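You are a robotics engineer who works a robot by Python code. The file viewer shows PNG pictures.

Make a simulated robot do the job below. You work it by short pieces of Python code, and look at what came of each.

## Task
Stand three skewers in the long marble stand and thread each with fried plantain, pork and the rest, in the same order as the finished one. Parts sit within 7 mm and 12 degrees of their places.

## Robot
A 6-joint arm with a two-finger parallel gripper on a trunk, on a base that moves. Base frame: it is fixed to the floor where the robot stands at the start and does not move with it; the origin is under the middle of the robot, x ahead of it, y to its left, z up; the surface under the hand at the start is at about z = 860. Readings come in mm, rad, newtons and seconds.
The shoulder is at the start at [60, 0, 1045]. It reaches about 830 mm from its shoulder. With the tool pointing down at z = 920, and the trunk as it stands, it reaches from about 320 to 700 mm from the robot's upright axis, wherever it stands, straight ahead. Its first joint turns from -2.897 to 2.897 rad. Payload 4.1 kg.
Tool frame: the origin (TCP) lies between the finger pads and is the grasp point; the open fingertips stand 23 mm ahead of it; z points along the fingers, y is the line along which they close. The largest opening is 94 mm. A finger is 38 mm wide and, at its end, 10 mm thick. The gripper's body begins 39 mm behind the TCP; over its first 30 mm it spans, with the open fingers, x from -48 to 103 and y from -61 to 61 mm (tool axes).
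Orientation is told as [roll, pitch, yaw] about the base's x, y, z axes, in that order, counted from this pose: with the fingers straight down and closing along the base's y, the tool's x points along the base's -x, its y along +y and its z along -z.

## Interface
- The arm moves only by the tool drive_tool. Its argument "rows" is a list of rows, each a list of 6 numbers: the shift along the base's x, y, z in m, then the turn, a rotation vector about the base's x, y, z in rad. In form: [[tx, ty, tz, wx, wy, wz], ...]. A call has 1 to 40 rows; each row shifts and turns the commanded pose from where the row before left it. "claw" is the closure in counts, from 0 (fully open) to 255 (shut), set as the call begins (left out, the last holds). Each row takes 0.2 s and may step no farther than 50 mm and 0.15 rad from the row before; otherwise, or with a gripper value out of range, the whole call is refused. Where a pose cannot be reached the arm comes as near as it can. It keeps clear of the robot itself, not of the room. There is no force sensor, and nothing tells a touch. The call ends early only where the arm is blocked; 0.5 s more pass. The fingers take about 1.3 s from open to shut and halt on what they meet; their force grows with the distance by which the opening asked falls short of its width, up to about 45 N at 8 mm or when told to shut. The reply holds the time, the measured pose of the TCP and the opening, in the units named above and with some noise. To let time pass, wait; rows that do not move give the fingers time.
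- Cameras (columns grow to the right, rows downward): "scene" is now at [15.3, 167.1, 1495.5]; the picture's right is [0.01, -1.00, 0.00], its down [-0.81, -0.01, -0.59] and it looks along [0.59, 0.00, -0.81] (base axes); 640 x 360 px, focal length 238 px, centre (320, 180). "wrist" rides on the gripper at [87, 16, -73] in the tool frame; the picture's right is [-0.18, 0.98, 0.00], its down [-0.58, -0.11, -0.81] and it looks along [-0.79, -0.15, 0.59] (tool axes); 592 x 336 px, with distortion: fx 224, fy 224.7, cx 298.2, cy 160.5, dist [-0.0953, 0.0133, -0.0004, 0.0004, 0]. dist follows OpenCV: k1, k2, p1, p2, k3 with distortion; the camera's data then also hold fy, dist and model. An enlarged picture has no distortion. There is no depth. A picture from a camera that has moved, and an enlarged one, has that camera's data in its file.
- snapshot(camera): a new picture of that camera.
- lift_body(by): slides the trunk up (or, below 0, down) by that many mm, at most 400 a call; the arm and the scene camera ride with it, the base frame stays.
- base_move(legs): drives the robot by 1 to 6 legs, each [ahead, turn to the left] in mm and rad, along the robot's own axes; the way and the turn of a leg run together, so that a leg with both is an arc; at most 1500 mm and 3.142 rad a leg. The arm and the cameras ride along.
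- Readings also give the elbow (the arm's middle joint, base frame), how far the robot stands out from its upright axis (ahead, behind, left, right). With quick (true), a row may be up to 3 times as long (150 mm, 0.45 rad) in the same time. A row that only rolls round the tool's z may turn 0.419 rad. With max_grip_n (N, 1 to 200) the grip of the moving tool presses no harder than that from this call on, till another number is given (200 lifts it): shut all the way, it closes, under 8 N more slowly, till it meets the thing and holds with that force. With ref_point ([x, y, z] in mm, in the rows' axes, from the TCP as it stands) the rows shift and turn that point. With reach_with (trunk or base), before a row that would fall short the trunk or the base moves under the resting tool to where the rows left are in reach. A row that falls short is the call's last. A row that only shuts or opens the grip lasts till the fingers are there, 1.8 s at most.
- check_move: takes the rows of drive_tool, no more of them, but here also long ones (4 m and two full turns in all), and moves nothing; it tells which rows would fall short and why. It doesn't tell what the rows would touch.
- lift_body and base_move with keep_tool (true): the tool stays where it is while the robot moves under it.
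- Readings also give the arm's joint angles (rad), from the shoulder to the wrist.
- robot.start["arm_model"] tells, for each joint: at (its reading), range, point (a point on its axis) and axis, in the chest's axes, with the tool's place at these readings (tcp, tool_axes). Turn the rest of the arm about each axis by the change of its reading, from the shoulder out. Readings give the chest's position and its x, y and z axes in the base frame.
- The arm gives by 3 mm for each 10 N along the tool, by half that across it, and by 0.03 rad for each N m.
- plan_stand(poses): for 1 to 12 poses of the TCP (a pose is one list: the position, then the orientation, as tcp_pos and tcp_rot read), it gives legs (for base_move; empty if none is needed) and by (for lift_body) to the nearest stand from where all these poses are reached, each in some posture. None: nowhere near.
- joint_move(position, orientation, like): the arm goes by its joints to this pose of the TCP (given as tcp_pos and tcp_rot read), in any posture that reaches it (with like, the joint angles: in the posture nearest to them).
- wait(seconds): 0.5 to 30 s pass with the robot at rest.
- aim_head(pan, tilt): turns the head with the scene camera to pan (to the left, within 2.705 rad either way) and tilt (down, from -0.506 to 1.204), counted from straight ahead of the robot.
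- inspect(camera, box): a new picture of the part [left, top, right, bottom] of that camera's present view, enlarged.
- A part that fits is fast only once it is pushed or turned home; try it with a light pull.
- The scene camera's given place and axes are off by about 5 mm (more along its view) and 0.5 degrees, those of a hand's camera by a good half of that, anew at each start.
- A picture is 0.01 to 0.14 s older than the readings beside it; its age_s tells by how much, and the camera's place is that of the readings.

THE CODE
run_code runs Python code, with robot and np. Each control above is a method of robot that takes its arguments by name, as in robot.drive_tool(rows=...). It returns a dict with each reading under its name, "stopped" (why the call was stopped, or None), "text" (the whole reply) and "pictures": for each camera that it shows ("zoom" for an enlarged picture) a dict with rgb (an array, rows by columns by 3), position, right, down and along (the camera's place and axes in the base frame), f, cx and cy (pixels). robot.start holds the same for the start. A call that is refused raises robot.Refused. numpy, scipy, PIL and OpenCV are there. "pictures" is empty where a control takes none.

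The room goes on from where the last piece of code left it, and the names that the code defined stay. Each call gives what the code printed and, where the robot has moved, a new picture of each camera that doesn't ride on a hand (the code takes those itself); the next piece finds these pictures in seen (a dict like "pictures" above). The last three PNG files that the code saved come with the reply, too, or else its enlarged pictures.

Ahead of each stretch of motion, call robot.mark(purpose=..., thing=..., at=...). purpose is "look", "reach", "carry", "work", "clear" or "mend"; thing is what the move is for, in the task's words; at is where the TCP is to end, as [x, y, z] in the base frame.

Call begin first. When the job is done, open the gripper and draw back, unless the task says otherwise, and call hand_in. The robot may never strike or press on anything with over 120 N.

Request:
begin()

```text
The code runs in /workdir/runs/start0.
time_s: 0.0
tcp_pos: [388.7, 95.8, 1124.0]
tcp_rot: [-0.001, -0.001, 0.0]
finger_gap: 94.0
joint angles: [-0.284, -0.091, 0.0, 1.939, 0.0, 1.293, 0.284]
elbow: [69.3, 0.3, 1358.5]
trunk travel left (down, up): [-475.0, 115.0]
robot x, y, heading: [0.4, -0.3, 0.001]
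stands out: [436.0, 255.0, 277.0, 268.0]
chest position: [0.4, 0.1, 1045.7]
chest axes: [[1.0, 0.0, 0.0], [0.0, 1.0, -0.0001], [0.0, 0.0001, 1.0]]
head pan, tilt: [0.009, 0.942]
at 0 s; pictures: scene
```

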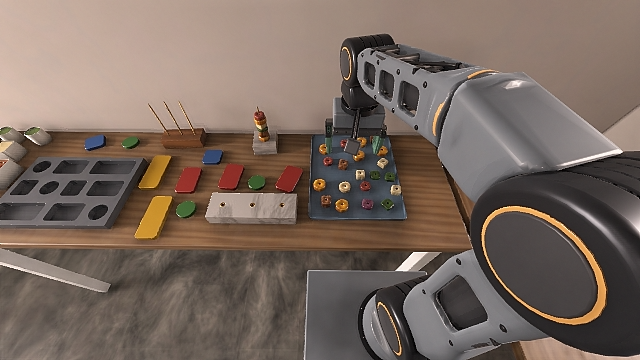

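```python
import json
print({k:(v if k not in('pictures',) else list(v.keys())) for k,v in robot.start.items()})
from PIL import Image
def save(p,name):
    Image.fromarray(p['rgb'] if isinstance(p,dict) else p).save(name)
r=robot.inspect(camera='scene',box=[230,95,310,165]); print(r['text']); print({k:v for k,v in r['pictures']['zoom'].items() if k!='rgb'}, r['pictures']['zoom']['rgb'].shape); save(r['pictures']['zoom'],'a.png')
r=robot.inspect(camera='scene',box=[300,125,420,225]); save(r['pictures']['zoom'],'b.png')
r=robot.snapshot(camera='wrist'); save(r['pictures']['wrist'],'c.png'); print({k:v for k,v in r['pictures']['wrist'].items() if k!='rgb'})
```

```text
{'stopped': None, 'text': 'time_s: 0.0\ntcp_pos: [388.7, 95.8, 1124.0]\ntcp_rot: [-0.001, -0.001, 0.0]\nfinger_gap: 94.0\njoint angles: [-0.284, -0.091, 0.0, 1.939, 0.0, 1.293, 0.284]\nelbow: [69.3, 0.3, 1358.5]\ntrunk travel left (down, up): [-475.0, 115.0]\nrobot x, y, heading: [0.4, -0.3, 0.001]\nstands out: [436.0, 255.0, 277.0, 268.0]\nchest position: [0.4, 0.1, 1045.7]\nchest axes: [[1.0, 0.0, 0.0], [0.0, 1.0, -0.0001], [0.0, 0.0001, 1.0]]\nhead pan, tilt: [0.009, 0.942]', 'time_s': 0.0, 'tcp_pos': [388.7, 95.8, 1124.0], 'tcp_rot': [-0.001, -0.001, 0.0], 'finger_gap': 94.0, 'joint angles': [-0.284, -0.091, 0.0, 1.939, 0.0, 1.293, 0.284], 'elbow': [69.3, 0.3, 1358.5], 'trunk travel left (down, up)': [-475.0, 115.0], 'robot x, y, heading': [0.4, -0.3, 0.001], 'stands out': [436.0, 255.0, 277.0, 268.0], 'chest position': [0.4, 0.1, 1045.7], 'chest axes': [[1.0, 0.0, 0.0], [0.0, 1.0, -0.0001], [0.0, 0.0001, 1.0]], 'head pan, tilt': [0.009, 0.942], 'pictures': ['scene', 'wrist'], 'arm_model': {'at': [-0.28379, -0.09023, 0.0, 1.93854, -0.00017, 1.29329, 0.28397], 'range': [[-2.86234, 2.86234], [-1.46608, 2.05949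], [0.0, 0.0], [0.03491, 2.56563], [-2.86234, 2.86234], [-2.00713, 2.00713], [-3.00197, 3.00197]], 'point': [[60.0, -0.1, -160.8], [60.0, -0.1, 0.1], [51.9, -2.4, 93.3], [67.7, 2.1, 314.2], [176.7, 33.9, 319.5], [388.2, 95.6, 256.8], [388.2, 95.6, 186.8]], 'axis': [[0.0, 0.0001, -1.0], [-0.2801, 0.96, 0.0001], [0.0, 0.0, 0.0], [-0.2801, 0.96, 0.0001], [0.9232, 0.2694, -0.274], [-0.2801, 0.96, 0.0], [-0.0001, 0.0, -1.0]], 'slides': [False, False, False, False, False, False, False], 'tcp': [388.2, 95.6, 79.8], 'tool_axes': [[-1.0, 0.0001, 0.0001], [0.0001, 1.0, 0.0], [-0.0001, 0.0, -1.0]]}}
5.14 times; it has an f, cx and cy of its own
{'position': array([  15.3,  167.1, 1495.5]), 'right': array([ 7.9e-03, -1.0e+00,  1.0e-04]), 'down': array([-0.8085, -0.0064, -0.5884]), 'along': array([ 0.5884,  0.0046, -0.8086]), 'f': 1223.5, 'cx': 577.1, 'cy': 437.1, 'age_s': 0.045} (360, 640, 3)
{'position': array([ 301.8,  111.4, 1198.5]), 'right': array([ 0.185 ,  0.9828, -0.    ]), 'down': array([ 0.5809, -0.1093,  0.8066]), 'along': array([ 0.7927, -0.1492, -0.5911]), 'f': 224.0, 'cx': 298.2, 'cy': 160.5, 'fy': 224.7, 'dist': array([-0.0953,  0.0133, -0.0004,  0.0004,  0.    ]), 'model': 'radial', 'age_s': 0.039}
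at 0 s; pictures: a.png, b.png, c.png
```

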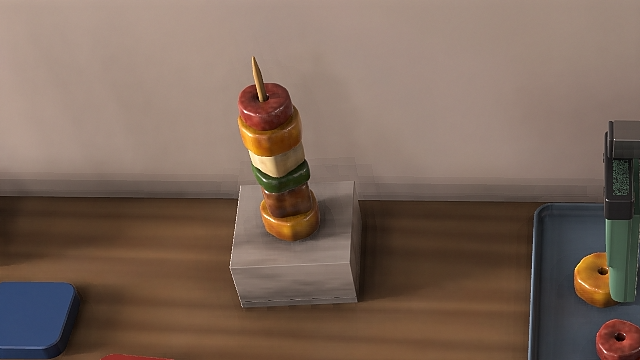

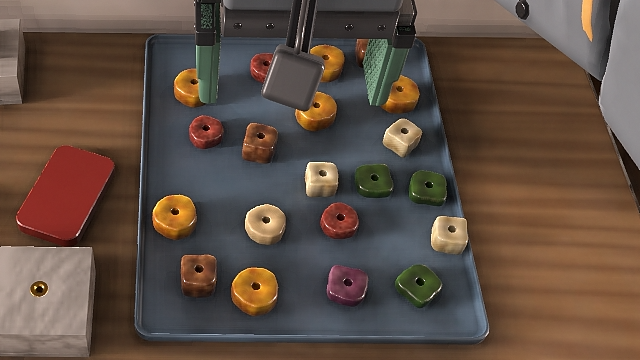

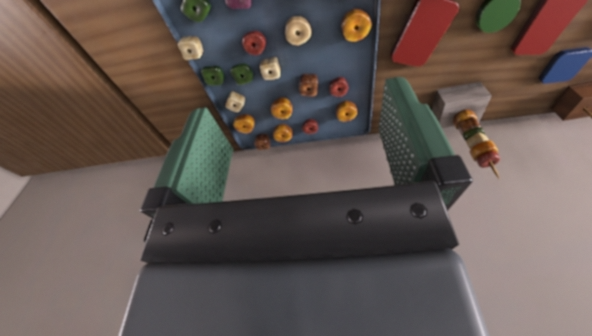

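```python
Z={}
def zoom(cam,box,name,up=1):
    r=robot.inspect(camera=cam,box=box); p=r['pictures']['zoom']; Z[name]=p
    im=Image.fromarray(p['rgb'])
    if up!=1: im=im.resize((im.width*up,im.height*up),Image.LANCZOS)
    im.save(name+'.png'); print(name,p['f'],p['cx'],p['cy'])
    return p
zoom('scene',[215,103,305,158],'model0',2)
zoom('scene',[195,175,305,235],'stand0',2)
zoom('scene',[125,95,235,157],'holder0',2)
```

```text
model0 1557.2 712.7 504.0
stand0 1384.1 727.3 34.5
holder0 1381.3 1132.9 493.5
at 0 s; pictures: model0.png, stand0.png, holder0.png
```

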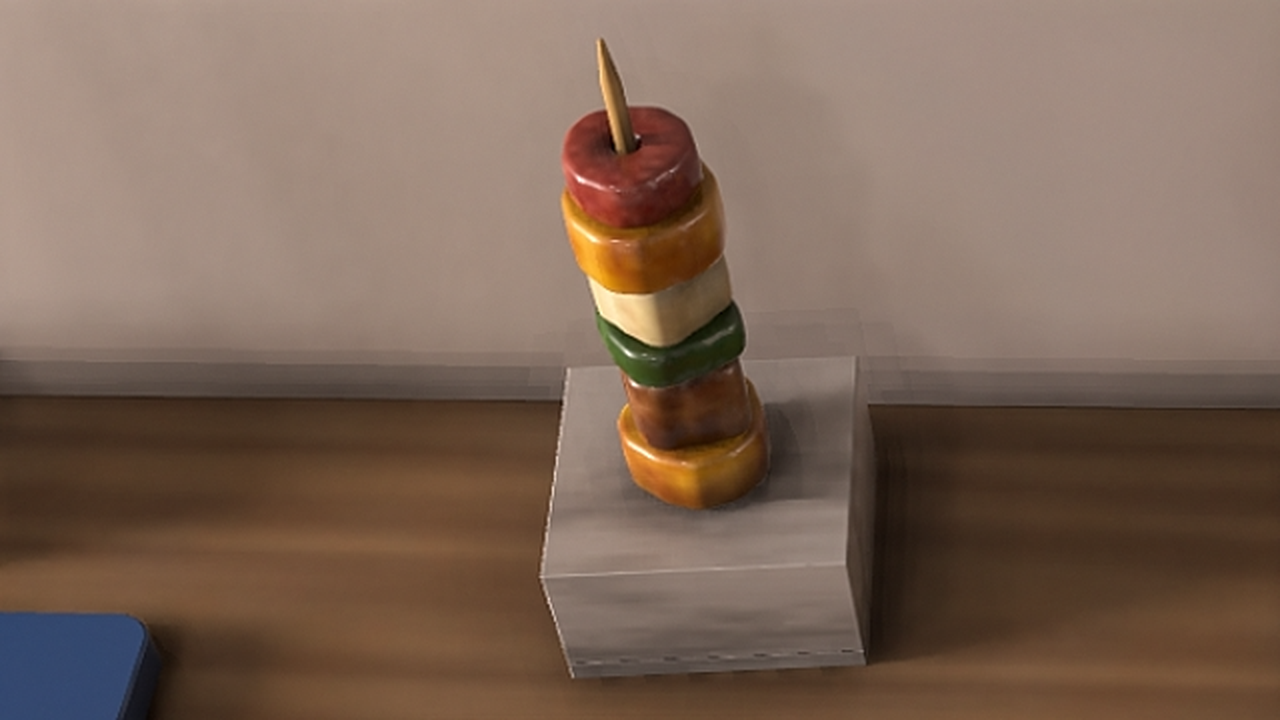

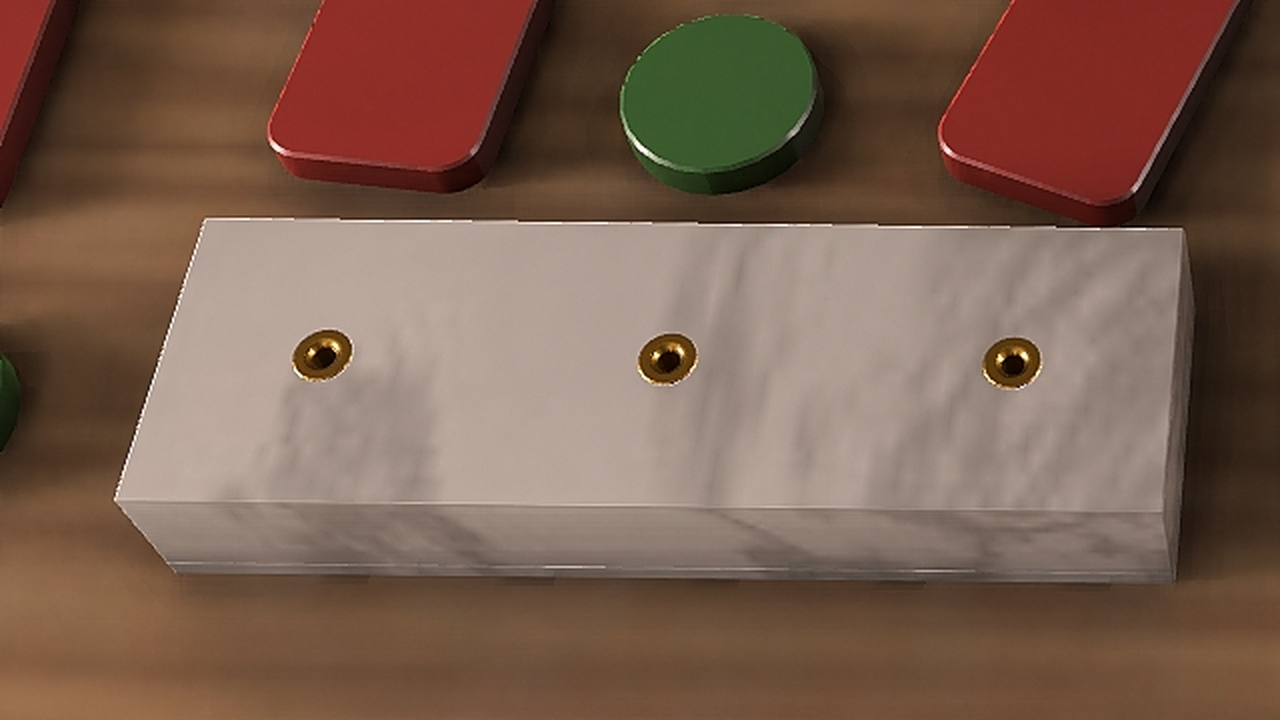

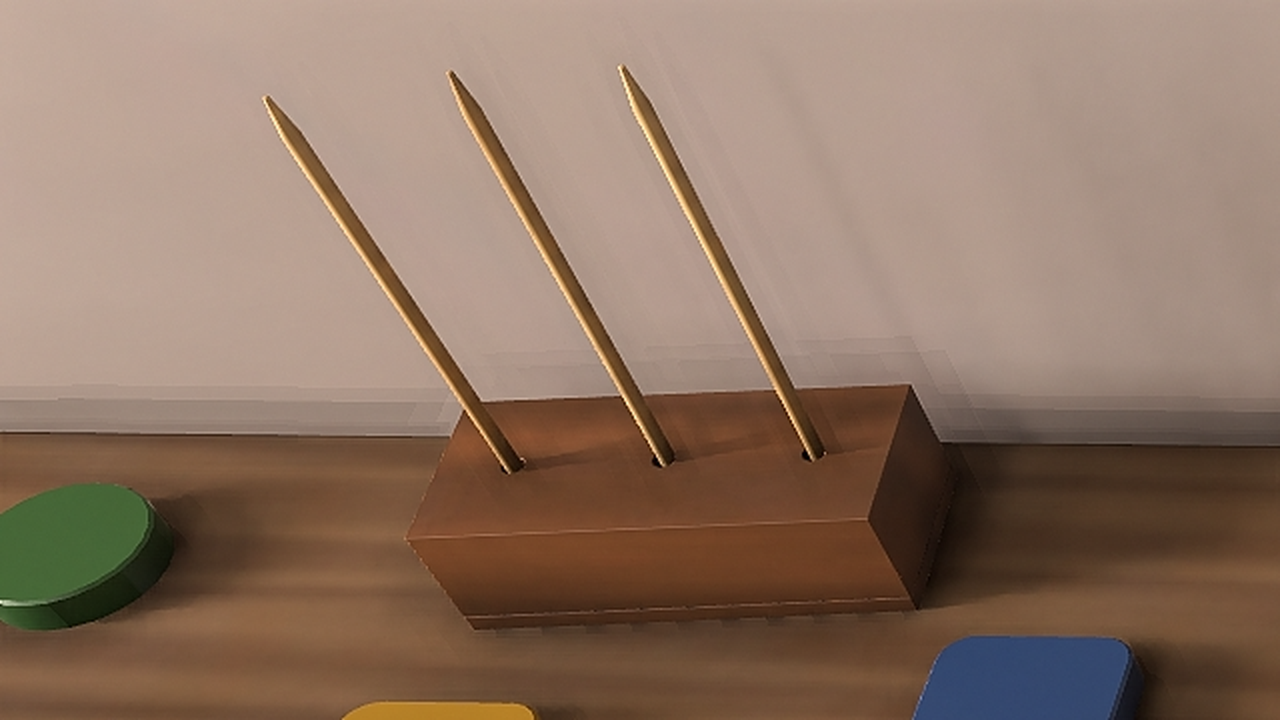

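```python
import cv2
def ray(p,u,v):
    if 'dist' in p and p.get('dist') is not None:
        K=np.array([[p['f'],0,p['cx']],[0,p['fy'],p['cy']],[0,0,1.]])
        x,y=cv2.undistortPointsIter(np.array([[[u,v]]],float),K,np.array(p['dist']),None,None,(3,100,1e-10))[0,0]
    else:
        x=(u-p['cx'])/p['f']; y=(v-p['cy'])/p['f']
    d=p['along']+x*p['right']+y*p['down']
    return np.array(p['position'],float),d/np.linalg.norm(d)
def onz(p,u,v,z):
    o,d=ray(p,u,v); return o+d*(z-o[2])/d[2]
def vert(p,top,bot,zb=860):
    B=onz(p,*bot,zb); o,d=ray(p,*top); t=((B-o)[:2]@d[:2])/(d[:2]@d[:2]); return B,o+t*d
np.set_printoptions(precision=1,suppress=True,linewidth=150)
h=lambda u,v:(u/2,v/2)
print('stand',vert(Z['stand0'],h(115,498),h(176,573)),vert(Z['stand0'],h(1162,512),h(1174,582)))
print('model',vert(Z['model0'],h(541,577),h(573,678)),vert(Z['model0'],h(846,563),h(865,664)))
print('holder',vert(Z['holder0'],h(406,539),h(473,629)),vert(Z['holder0'],h(868,519),h(917,608)))
for z in (895,900,905):
    print(z,[onz(Z['stand0'],*h(*q),z) for q in [(322,355),(667,359),(1012,363)]])
    print(z,[onz(Z['holder0'],*h(*q),z) for q in [(513,466),(663,460),(813,455)]])
for t,b in [((266,97),(513,466)),((450,72),(663,460)),((622,66),(813,455))]:
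    print(vert(Z['holder0'],h(*t),h(*b),900))
print(vert(Z['model0'],h(601,39),h(696,445),900))
print('wall',onz(Z['holder0'],*h(200,435),860),onz(Z['model0'],*h(1100,407),860))
zoom('scene',[305,130,410,189],'tray0a',2)
zoom('scene',[305,165,410,224],'tray0b',2)
```

```text
stand (array([318.9, 490. , 860. ]), array([319.2, 489.7, 900. ])) (array([318.5, 239.7, 860. ]), array([318.5, 239.4, 898. ]))
model (array([587.5, 404.7, 860. ]), array([587.6, 404.4, 899.3])) (array([593.2, 325.4, 860. ]), array([593.4, 324.8, 899.2]))
holder (array([612.3, 734.9, 860. ]), array([612.5, 734.7, 899.1])) (array([622.5, 598.1, 860. ]), array([622.6, 597.9, 898.6]))
895 [array([361.8, 452.4, 895. ]), array([361.3, 366.1, 895. ]), array([360.9, 280. , 895. ])]
895 [array([648.6, 718.2, 895. ]), array([651.7, 672.4, 895. ]), array([654.3, 626.3, 895. ])]
900 [array([358.9, 450. , 900. ]), array([358.4, 364.5, 900. ]), array([358. , 279.1, 900. ])]
900 [array([643.4, 713.6, 900. ]), array([646.4, 668.2, 900. ]), array([649. , 622.5, 900. ])]
905 [array([356. , 447.7, 905. ]), array([355.5, 362.8, 905. ]), array([355.1, 278.1, 905. ])]
905 [array([638.1, 709. , 905. ]), array([641.1, 664. , 905. ]), array([643.7, 618.6, 905. ])]
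(array([643.4, 713.6, 900. ]), array([ 644.5,  712.3, 1033.5]))
(array([646.4, 668.2, 900. ]), array([ 650.6,  662.8, 1037.3]))
(array([649. , 622.5, 900. ]), array([ 653. ,  616.8, 1037.7]))
(array([636.6, 370.6, 900. ]), array([ 637.3,  368.5, 1031.1]))
wall [699.5 860.1 860. ] [695.2 268.  860. ]
tray0a 1450.1 91.4 305.0
tray0b 1450.1 91.4 91.6
at 0 s; pictures: tray0a.png, tray0b.png
```

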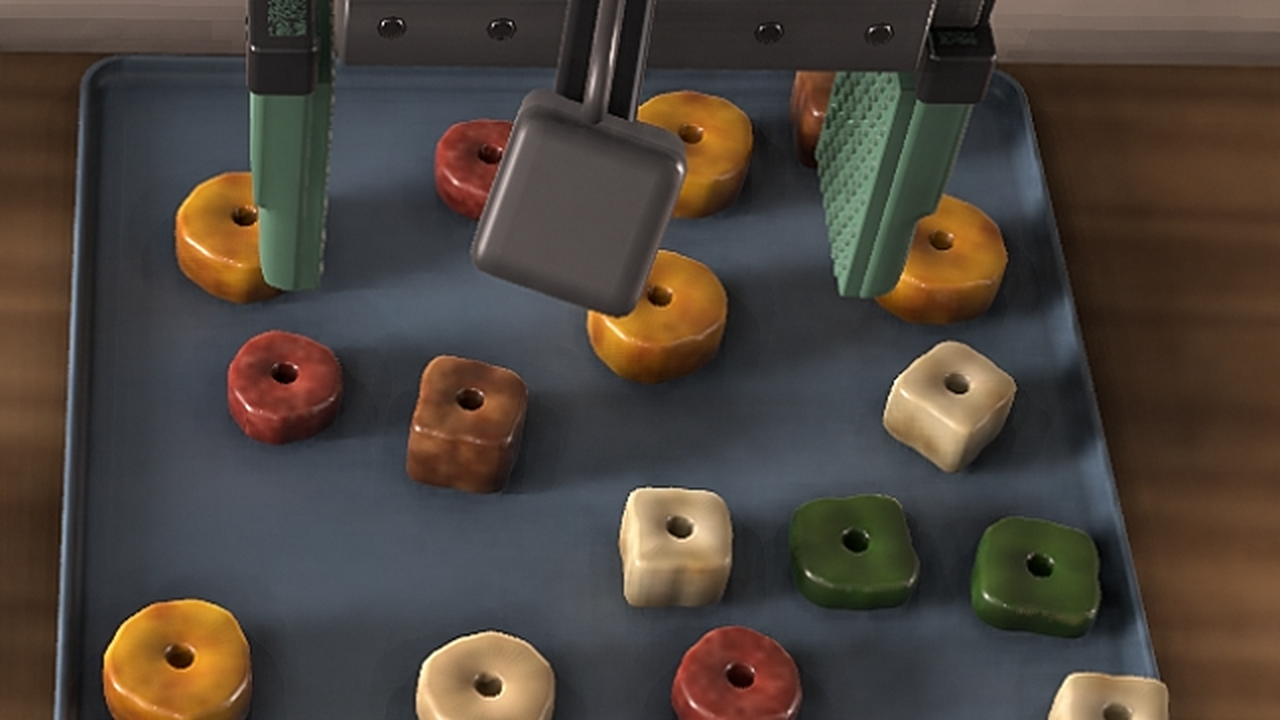

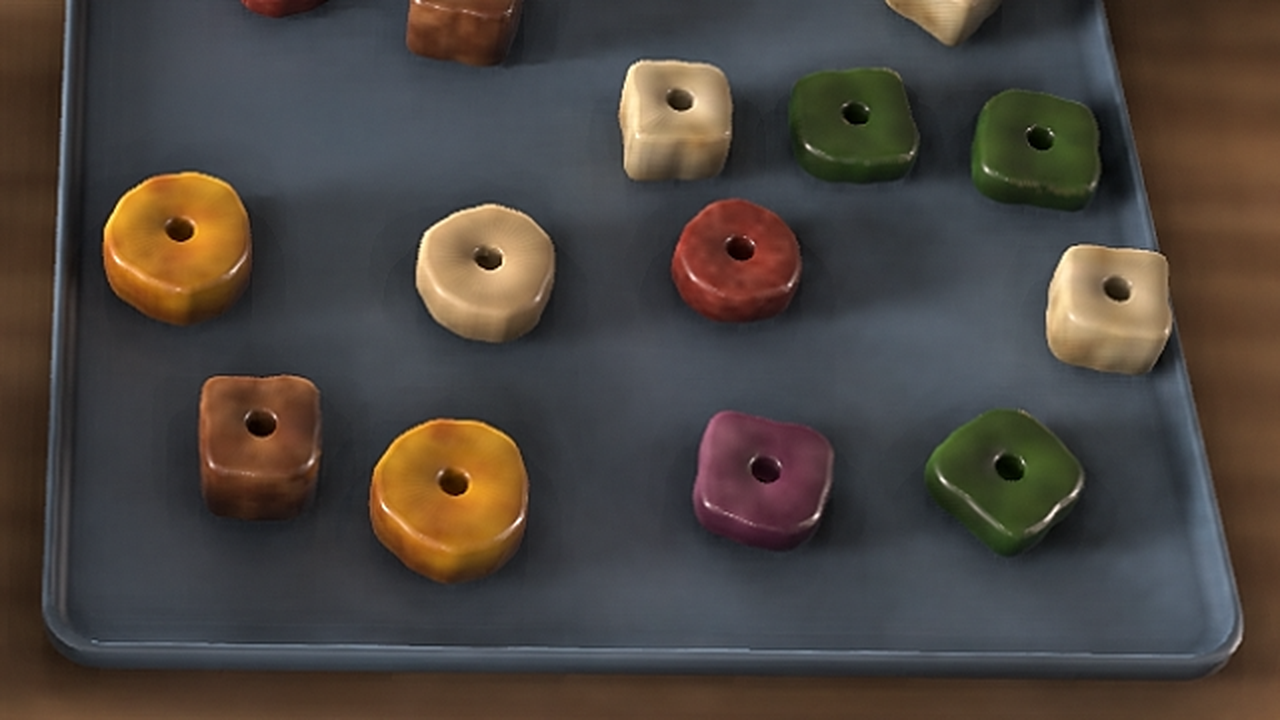

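```python
A=Z['tray0a'];B=Z['tray0b']
pts={'P1':(A,244,215,882),'S1':(A,490,154,878),'P2':(A,691,133,882),'P3':(A,659,295,882),'P4':(A,941,240,882),'S2':(A,284,373,878),'K1':(A,470,398,888),'C1':(A,957,383,886),
'C2':(B,679,99,886),'G1':(B,855,113,876),'G2':(B,1039,137,876),'P5':(B,179,229,882),'X1':(B,488,258,880),'S3':(B,740,248,878),'C3':(B,1117,289,886),'K2':(B,260,423,888),'P6':(B,453,482,882),'X2':(B,765,468,876),'G3':(B,1009,466,876),'K3':(A,835,85,888)}
P0={k:onz(p,u/2,v/2,z) for k,(p,u,v,z) in pts.items()}
for k in sorted(P0): print(k,P0[k])
print('tray',onz(B,22,330,868),onz(B,620,335,868),onz(A,40,28,868),onz(A,515,35,868))
S=robot.start['pictures']['scene']
print('edge',onz(S,100,247,860),onz(S,460,249,860))
for z in (700,800,850,885): print('plate',onz(S,307,270,z),onz(S,428,271,z))
zoom('scene',[280,220,520,360],'base0',2)
print(robot.plan_stand(poses=[[645,713,1020,0,0,0],[358,279,1030,0,0,0],[358,450,1030,0,0,0]]))
print(robot.plan_stand(poses=[[645,713,1060,0,0,0],[358,279,1030,0,0,0],[358,450,1030,0,0,0],[640,0,890,0,0,0]]))
```

```text
C1 [537.9 -42.2 886. ]
C2 [487.5  39.  886. ]
C3 [427.6 -66.2 886. ]
G1 [490.9 -10.  876. ]
G2 [483.2 -58.1 876. ]
G3 [381.5 -33.9 876. ]
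K1 [529.7  92.5 888. ]
K2 [385.1 151.1 888. ]
K3 [652.6 -22.5 888. ]
P1 [603.7 153.9 882. ]
P2 [638.2  20.9 882. ]
P3 [573.5  36.2 882. ]
P4 [595.4 -47.  882. ]
P5 [447.1 171.5 882. ]
P6 [372.3 104.1 882. ]
S1 [633.   80.6 878. ]
S2 [546.9 142.9 878. ]
S3 [445.   26.1 878. ]
X1 [440.   91.8 880. ]
X2 [380.4  26.4 876. ]
tray [330.7 202.7 868. ] [330.4 -82.6 868. ] [684.6 204.3 868. ] [680.7 -89.9 868. ]
edge [245.8 772.  860. ] [ 248. -213.  860.]
plate [232.9 210.9 700. ] [ 232.9 -180.6  700. ]
plate [205.6 205.4 800. ] [ 205.5 -136.9  800. ]
plate [191.9 202.7 850. ] [ 191.9 -115.1  850. ]
plate [182.3 200.7 885. ] [182.3 -99.8 885. ]
base0 611.7 114.3 -102.9
{'stopped': None, 'text': 'legs: [[0.0, 1.447], [604.7, 0.0], [0.0, -1.447]]\nby: 100.0', 'legs': [[0.0, 1.447], [604.7, 0.0], [0.0, -1.447]], 'by': 100.0, 'pictures': {}}
{'stopped': None, 'text': 'legs: None\nby: None', 'legs': None, 'by': None, 'pictures': {}}
at 0 s; pictures: scene, base0.png
```

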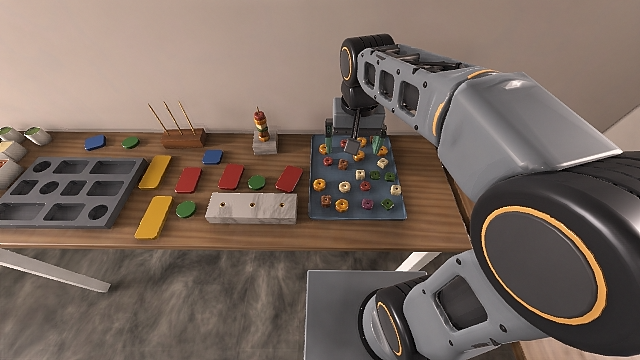

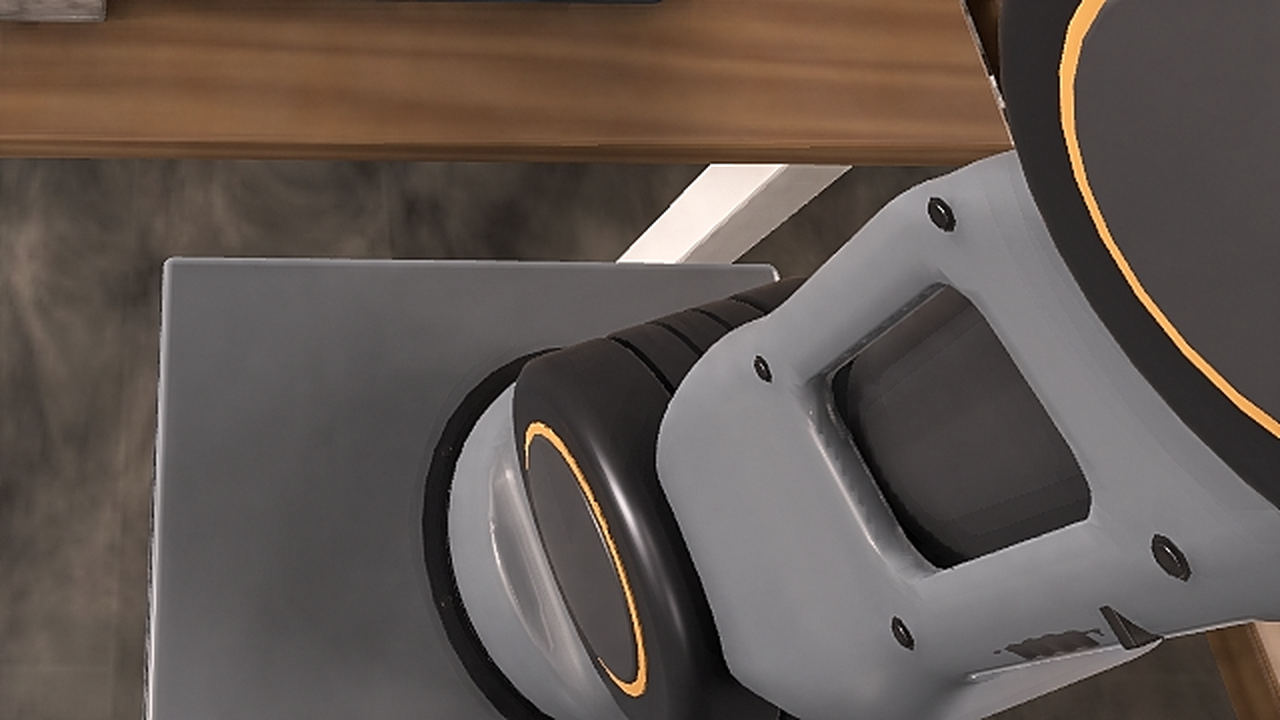

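```python
zoom('wrist',[0,0,330,250],'w0',2)
zoom('scene',[390,100,640,240],'s1',2)
zoom('scene',[290,70,440,170],'s2',2)
```

```text
w0 250.2 420.4 215.0
s1 609.0 -179.2 205.6
s2 856.4 158.0 396.0
at 0 s; pictures: w0.png, s1.png, s2.png
```

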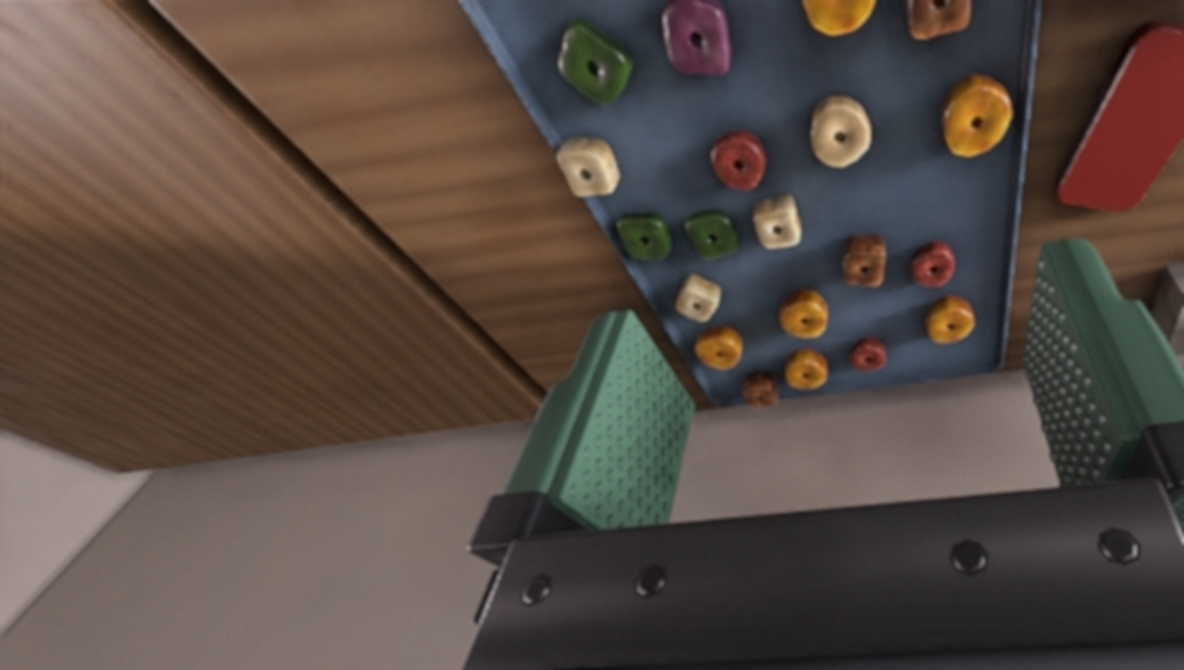

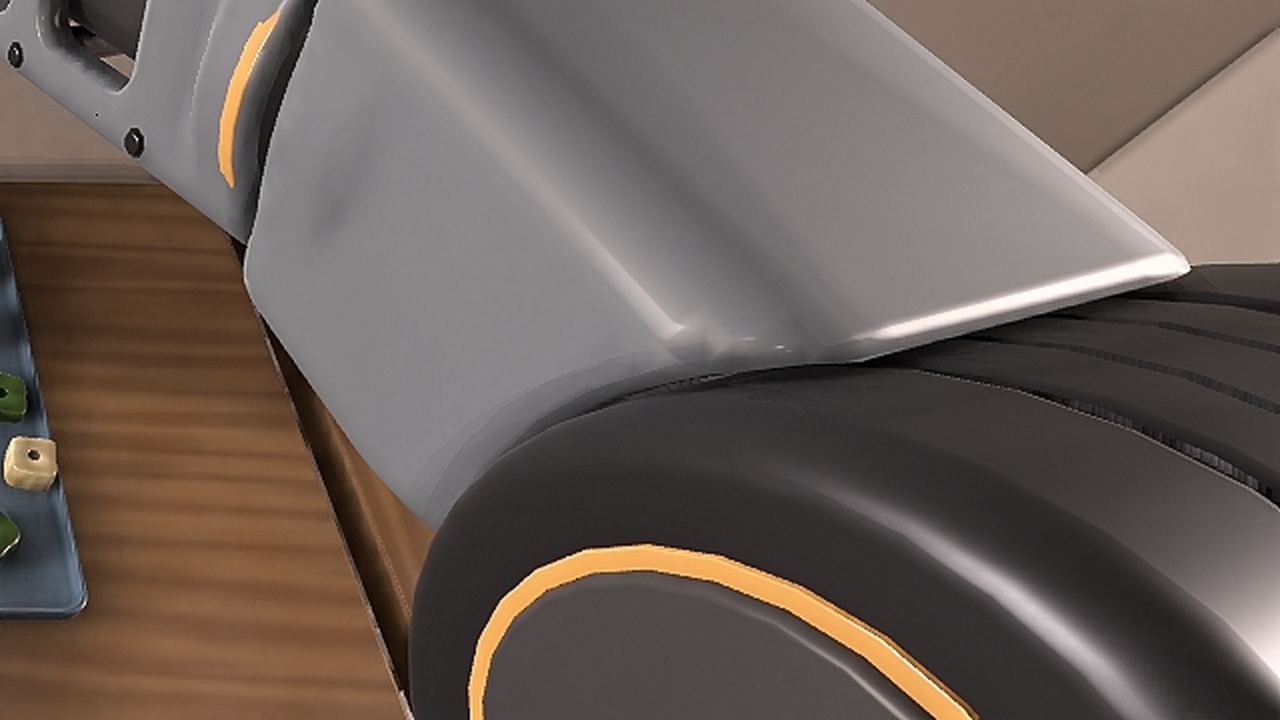

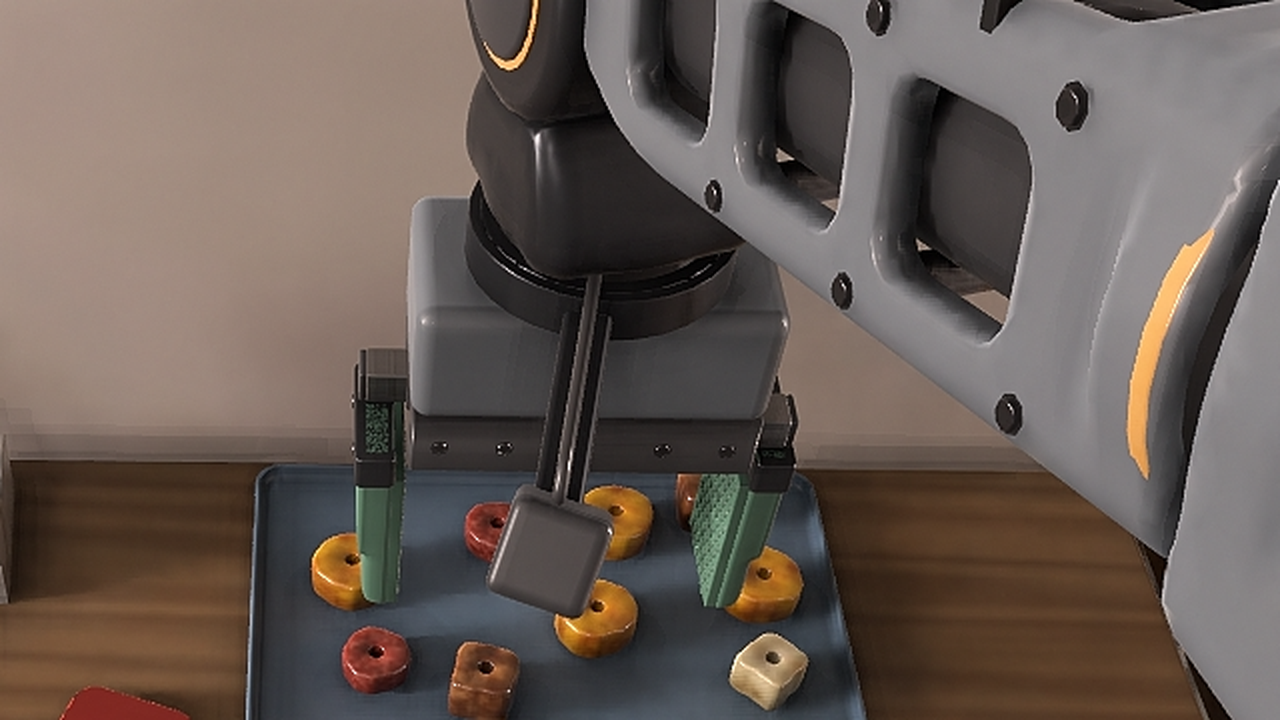

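```python
np.set_printoptions(precision=3,suppress=True,linewidth=150)
L=[]
for p,qs in [(Z['s1'],[(1087,176),(1278,29)]),(Z['w0'],[(153,472),(3,634)])]:
    for q in qs:
        o,d=ray(p,*h(*q)); d2=d[:2]/np.linalg.norm(d[:2]); L.append((o[:2],d2)); print(o,d2)
Am=np.array([[-d[1],d[0]] for o,d in L]); b=np.array([np.array([-d[1],d[0]])@o for o,d in L])
print('corner',np.linalg.lstsq(Am,b,rcond=None)[0])
print(onz(Z['w0'],*h(120,471),860),onz(Z['w0'],*h(540,422),860),onz(Z['w0'],*h(1020,369),860))
from scipy.spatial.transform import Rotation as Rot
from scipy.optimize import least_squares
AM=robot.start['arm_model']
R0=np.diag([-1.,1,-1])
def Rtool(rpy): return Rot.from_euler('xyz',rpy).as_matrix()@R0
idx=[0,1,3,4,5,6]
def fk(q,full=False):
    R=np.eye(3);t=np.zeros(3);pts=[]
    for i,qq in zip(idx,q):
        a=np.array(AM['axis'][i]);a=a/np.linalg.norm(a);p=np.array(AM['point'][i])
        pts.append(R@p+t)
        Ri=Rot.from_rotvec(a*(qq-AM['at'][i])).as_matrix()
        t=t+R@(p-Ri@p);R=R@Ri
    P=R@np.array(AM['tcp'])+t;Rt=R@np.array(AM['tool_axes']).T
    return (P,Rt,pts) if full else (P,Rt)
lo=np.array([AM['range'][i][0] for i in idx]);hi=np.array([AM['range'][i][1] for i in idx])
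q0=np.array([AM['at'][i] for i in idx])
def ik(P,R,base=(0,0,0),cz=1045.7,qi=None):
    Rb=Rot.from_euler('z',base[2]).as_matrix();c=np.array([base[0],base[1],cz])
    Pl=Rb.T@(np.array(P)-c);Rl=Rb.T@R
    def f(q):
        p,r=fk(q);return np.r_[p-Pl,200*Rot.from_matrix(r@Rl.T).as_rotvec()]
    if qi is None:
        qi=q0.copy();qi[0]=-np.arctan2(Pl[1],Pl[0]-60);qi[5]=-qi[0]
    s=least_squares(f,np.clip(qi,lo+1e-3,hi-1e-3),bounds=(lo,hi));return s.x,np.linalg.norm(s.fun)
for r in (200,230,260,300,550,600,620,640,650):
    print(r,[ (np.round(ik([60+r,0,z],R0,cz=cz)[0][[1,2,4]],2).tolist(),round(ik([60+r,0,z],R0,cz=cz)[1],1)) for z,cz in ((890,1045),(1020,1045),(1020,1145),(1070,1145))])
```

```text
[  15.3  167.1 1495.5] [ 0.538 -0.843]
[  15.3  167.1 1495.5] [ 0.538 -0.843]
[ 301.8  111.4 1198.5] [ 0.363 -0.932]
[ 301.8  111.4 1198.5] [ 0.364 -0.931]
corner [ 696.743 -900.765]
[ 671.764 -903.321  860.   ] [ 678.528 -302.331  860.   ] [688.766 217.492 860.   ]
200 [([0.1, 2.57, 0.6], np.float64(40.5)), ([-0.45, 2.57, 1.04], np.float64(3.1)), ([-0.03, 2.57, 0.72], np.float64(36.9)), ([-0.25, 2.57, 0.9], np.float64(24.1))]
230 [([0.11, 2.57, 0.53], np.float64(18.0)), ([-0.35, 2.5, 0.99], np.float64(0.0)), ([-0.02, 2.57, 0.64], np.float64(14.6)), ([-0.22, 2.57, 0.8], np.float64(2.7))]
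260 [([0.12, 2.55, 0.47], np.float64(0.0)), ([-0.24, 2.41, 0.97], np.float64(0.0)), ([0.02, 2.53, 0.59], np.float64(0.0)), ([-0.13, 2.48, 0.79], np.float64(0.0))]
300 [([0.22, 2.41, 0.52], np.float64(0.0)), ([-0.11, 2.29, 0.96], np.float64(0.0)), ([0.13, 2.4, 0.62], np.float64(0.0)), ([-0.01, 2.35, 0.79], np.float64(0.0))]
550 [([0.82, 1.36, 0.96], np.float64(0.0)), ([0.66, 1.24, 1.25], np.float64(0.0)), ([0.77, 1.35, 1.02], np.float64(0.0)), ([0.71, 1.31, 1.13], np.float64(0.0))]
600 [([1.0, 1.03, 1.11], np.float64(0.0)), ([0.87, 0.87, 1.4], np.float64(0.0)), ([0.96, 1.02, 1.17], np.float64(0.0)), ([0.9, 0.97, 1.28], np.float64(0.0))]
620 [([1.09, 0.86, 1.19], np.float64(0.0)), ([0.99, 0.65, 1.5], np.float64(0.0)), ([1.05, 0.84, 1.25], np.float64(0.0)), ([1.01, 0.77, 1.36], np.float64(0.0))]
640 [([1.22, 0.62, 1.31], np.float64(0.0)), ([1.22, 0.22, 1.69], np.float64(3.6)), ([1.18, 0.59, 1.37], np.float64(0.0)), ([1.17, 0.47, 1.5], np.float64(0.0))]
650 [([1.33, 0.4, 1.41], np.float64(0.0)), ([1.22, 0.22, 1.66], np.float64(11.0)), ([1.32, 0.33, 1.49], np.float64(0.0)), ([1.3, 0.22, 1.61], np.float64(3.7))]
at 0 s; pictures: none, as the robot has not moved
```

```python
import time
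np.set_printoptions(precision=4,suppress=True,linewidth=150)
t=time.time()
for i in range(4):
    r=robot.snapshot(camera='wrist');p=r['pictures']['wrist']
    print({k:v for k,v in r.items() if k not in('pictures','text')},p['position'],p['right'],p['along'])
print(time.time()-t)
r=robot.check_move(rows=[[0,0,0,0,0,0]]);print(r)
print(robot.start['pictures']['wrist']['position'])
for q in [(617,262),(711,164),(680,262),(785,165),(720,262),(852,166)]:
    o,d=ray(Z['base0'],*h(*q)); print(o+d*(319-o[0])/d[0])
zoom('scene',[40,255,140,311],'leg',2)
zoom('wrist',[225,110,325,166],'w1',2)
```

```text
{'stopped': None, 'taken': ''} [ 301.8  111.4 1198.5] [ 0.185   0.9828 -0.    ] [ 0.7927 -0.1492 -0.5911]
{'stopped': None, 'taken': ''} [ 301.8  111.4 1198.5] [ 0.185   0.9828 -0.    ] [ 0.7927 -0.1492 -0.5911]
{'stopped': None, 'taken': ''} [ 301.8  111.4 1198.5] [ 0.185   0.9828 -0.    ] [ 0.7927 -0.1492 -0.5911]
{'stopped': None, 'taken': ''} [ 301.8  111.4 1198.5] [ 0.185   0.9828 -0.    ] [ 0.7927 -0.1492 -0.5911]
1.355820655822754
{'stopped': None, 'text': 'every row is in reach', 'every row is in reach': '', 'pictures': {}}
[ 301.8  111.4 1198.5]
[ 319.     -172.7811  381.4455]
[ 319.     -175.5482  632.4894]
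[ 319.     -227.7174  383.0573]
[ 319.     -228.6813  631.6184]
[ 319.     -262.5155  384.0782]
[ 319.     -276.9171  630.6333]
leg 1522.6 1792.0 -479.2
w1 1308.2 434.2 300.4
at 0 s; pictures: scene, leg.png, w1.png
```

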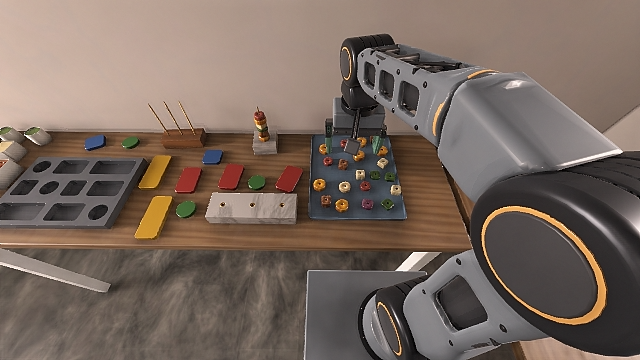

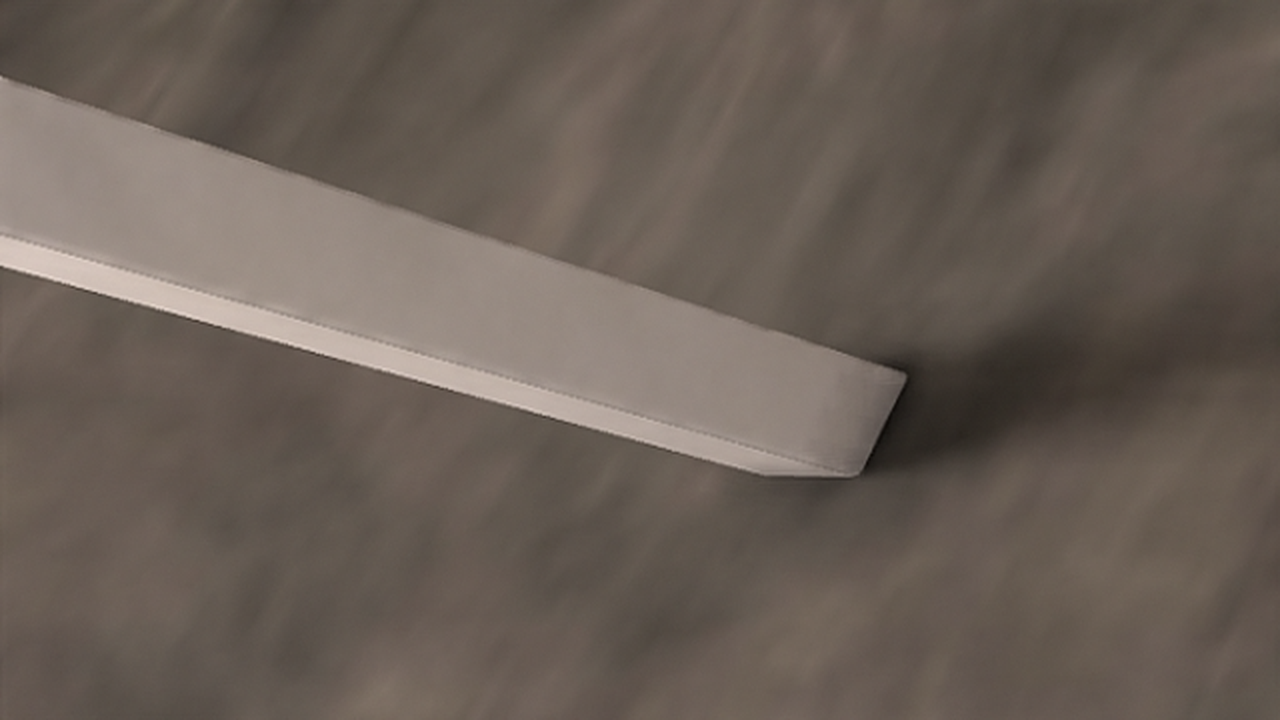

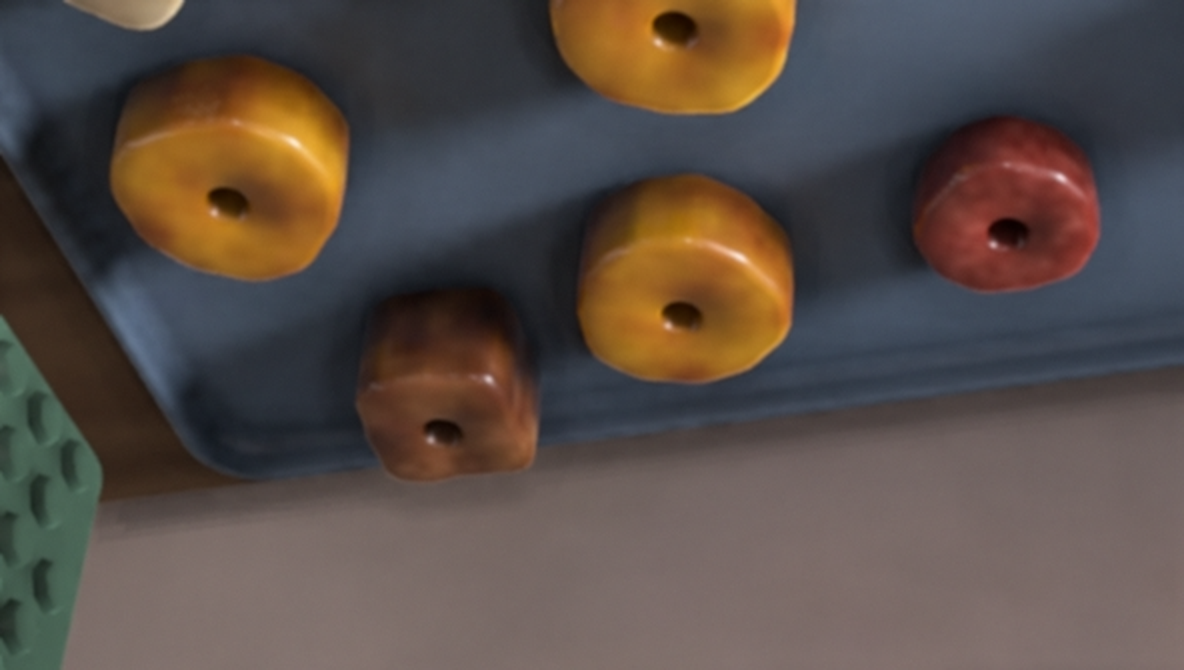

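```python
from scipy import ndimage as ndi
from scipy.optimize import minimize
from PIL import ImageDraw
def camR(p):
    R=np.array([p['right'],p['down'],p['along']],float).T
    U,_,Vt=np.linalg.svd(R);return U@Vt
CAL={'scene':np.zeros(6),'wrist':np.zeros(6)}   # t (mm), rotvec in the camera's own axes
def pose(p,cal=None):
    c=CAL[p['cam']] if cal is None else cal
    R=camR(p);return np.array(p['position'],float)+R@c[:3],R@Rot.from_rotvec(c[3:]).as_matrix()
def proj(p,X):
    o,R=pose(p);Xc=(np.atleast_2d(X)-o)@R;x=Xc[:,0]/Xc[:,2];y=Xc[:,1]/Xc[:,2]
    if p.get('dist') is not None:
        k1,k2,p1,p2,k3=p['dist'];r2=x*x+y*y;k=1+k1*r2+k2*r2*r2
        x,y=x*k+2*p1*x*y+p2*(r2+2*x*x),y*k+p1*(r2+2*y*y)+2*p2*x*y
    return np.c_[p['cx']+p['f']*x-PO,p['cy']+p.get('fy',p['f'])*y-PO]
PO=0.0
def nrm(p,u,v):
    u+=PO;v+=PO
    if p.get('dist') is not None:
        K=np.array([[p['f'],0,p['cx']],[0,p['fy'],p['cy']],[0,0,1.]])
        return cv2.undistortPointsIter(np.array([[[u,v]]],float),K,np.array(p['dist']),None,None,(3,100,1e-10))[0,0]
    return np.array([(u-p['cx'])/p['f'],(v-p['cy'])/p['f']])
def ray(p,u,v):
    o,R=pose(p);d=R@np.r_[nrm(p,u,v),1];return o,d/np.linalg.norm(d)
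def snap(cam):
    p=robot.snapshot(camera=cam)['pictures'][cam];p['cam']=cam;return p
SZ={'scene':(640,360),'wrist':(592,336)}
def zat(full,X,k=6):
    W,H=SZ[full['cam']];o,R=pose(full);Xc=(np.array(X)-o)@R
    if Xc[2]<=0 or np.hypot(Xc[0],Xc[1])/Xc[2]>2: return None
    u,v=proj(full,X)[0]
    if not(2<u<W-2 and 2<v<H-2): return None
    w,hh=W/k,H/k;l=np.clip(u-w/2,0,W-w);t=np.clip(v-hh/2,0,H-hh)
    p=robot.inspect(camera=full['cam'],box=[int(l),int(t),int(l+w),int(t+hh)])['pictures']['zoom'];p['cam']=full['cam'];return p
def rectify(p,C,half=14,res=0.1,Rp=np.eye(3)):
    g=np.arange(-half,half+res/2,res);a,b=np.meshgrid(g,g,indexing='ij')
    X=np.array(C)+(-a.reshape(-1,1))*Rp[:,0]+(-b.reshape(-1,1))*Rp[:,1]
    uv=proj(p,X).astype(np.float32).reshape(len(g),len(g),2)
    return cv2.remap(p['rgb'],uv[...,0],uv[...,1],cv2.INTER_CUBIC,borderMode=cv2.BORDER_REPLICATE)
def fitc(p,C,r0=3.5,search=9,Rp=np.eye(3),chan=None,half=None):
    res=0.1;half=half or search+r0+3
    im=rectify(p,C,half,res,Rp);f=im.astype(float)
    G=np.log(f.mean(2)+12) if chan is None else chan(f)
    n=G.shape[0];c=(n-1)/2
    Gs=ndi.gaussian_filter(G,3.0);gy,gx=np.gradient(Gs)
    th=np.linspace(0,2*np.pi,72,endpoint=False);cs,sn=np.cos(th),np.sin(th)
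    s=np.arange(-search,search+.01,.3)/res+c;I,J=np.meshgrid(s,s,indexing='ij')
    def sc(i,j,r,gy,gx):
        ii=np.asarray(i)[...,None]+r*sn;jj=np.asarray(j)[...,None]+r*cs
        g=ndi.map_coordinates(gy,[ii,jj],order=1)*sn+ndi.map_coordinates(gx,[ii,jj],order=1)*cs
        return (np.sign(g)*np.sqrt(np.abs(g)+1e-4)).mean(-1)
    S=sc(I,J,r0/res,gy,gx);k=np.unravel_index(S.argmax(),S.shape)
    gy,gx=np.gradient(ndi.gaussian_filter(G,1.5))
    o=minimize(lambda x:-sc(x[0:1],x[1:2],x[2],gy,gx)[0],[I[k],J[k],r0/res],method='Nelder-Mead',options=dict(initial_simplex=np.array([I[k],J[k],r0/res])+np.r_[np.zeros((1,3)),2*np.eye(3)],xatol=.02,fatol=1e-7))
    i,j,r=o.x;X=np.array(C)-(i-c)*res*Rp[:,0]-(j-c)*res*Rp[:,1]
    v=im.copy()
    for t in th[::3]: cv2.circle(v,(int(round(j+r*np.cos(t))),int(round(i+r*np.sin(t)))),1,(0,255,255),-1)
    return X,r*res,-o.fun,v
def montage(ims,name,cols=8,sz=160):
    rows=(len(ims)+cols-1)//cols;M=Image.new('RGB',(cols*sz,rows*sz));D=ImageDraw.Draw(M)
    for n,(t,im) in enumerate(ims):
        M.paste(Image.fromarray(im).resize((sz,sz),Image.LANCZOS),(n%cols*sz,n//cols*sz));D.text((n%cols*sz+2,n//cols*sz+2),t,fill=(255,255,255))
    M.save(name)
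PT={k:v.copy() for k,v in P0.items()}
PT.update(H1=np.array([358.9,450,900]),H2=np.array([358.4,364.5,900]),H3=np.array([358,279.1,900]))
OBS=[];VIEW=[0]
brass=lambda f:(f[...,2]+8)/(f[...,0]+8)
def observe(cam,names,search=9,tag=None):
    full=snap(cam);VIEW[0]+=1;out=[];ims=[]
    for k in names:
        p=zat(full,PT[k])
        if p is None: continue
        uv=proj(p,PT[k])[0]
        if not(15<uv[0]<p['rgb'].shape[1]-15 and 15<uv[1]<p['rgb'].shape[0]-15): continue
        X,r,s,v=fitc(p,PT[k],7.2,search,chan=brass) if k[0]=='H' else fitc(p,PT[k],3.5,search)
        out.append(dict(view=VIEW[0],cam=cam,position=p['position'],right=p['right'],down=p['down'],along=p['along'],k=k,n=nrm(p,*proj(p,X)[0]),r=r,s=s,X=X,f=p['f']))
        ims.append((f'{k} r{r:.2f} s{s:.2f}',v))
    if ims: montage(ims,(tag or cam)+'_m.png')
    return out
o1=observe('scene',sorted(PT));o2=observe('wrist',sorted(PT))
np.set_printoptions(precision=2,suppress=True,linewidth=150)
for o in o2: print(o['k'],o['X']-[a for a in o1 if a['k']==o['k']][0]['X'])
```

```text
C1 [-1.9  -6.99  0.  ]
C2 [-2.68 -6.8   0.  ]
C3 [-1.53 -7.41  0.  ]
G1 [-2.41 -7.22  0.  ]
G2 [-1.87 -7.73  0.  ]
G3 [-2.37 -7.83  0.  ]
K1 [-3.39 -6.31  0.  ]
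K3 [ -1.4 -12.3   0. ]
P1 [-4.79 -6.22  0.  ]
P2 [-2.98 -6.55  0.  ]
P3 [-3.01 -6.55  0.  ]
P4 [-2.02 -7.31  0.  ]
P5 [-4.48 -6.48  0.  ]
S1 [-3.86 -6.36  0.  ]
S2 [-4.32 -6.45  0.  ]
S3 [-2.88 -6.99  0.  ]
X1 [-3.36 -6.72  0.  ]
at 0 s; pictures: scene_m.png, wrist_m.png
```

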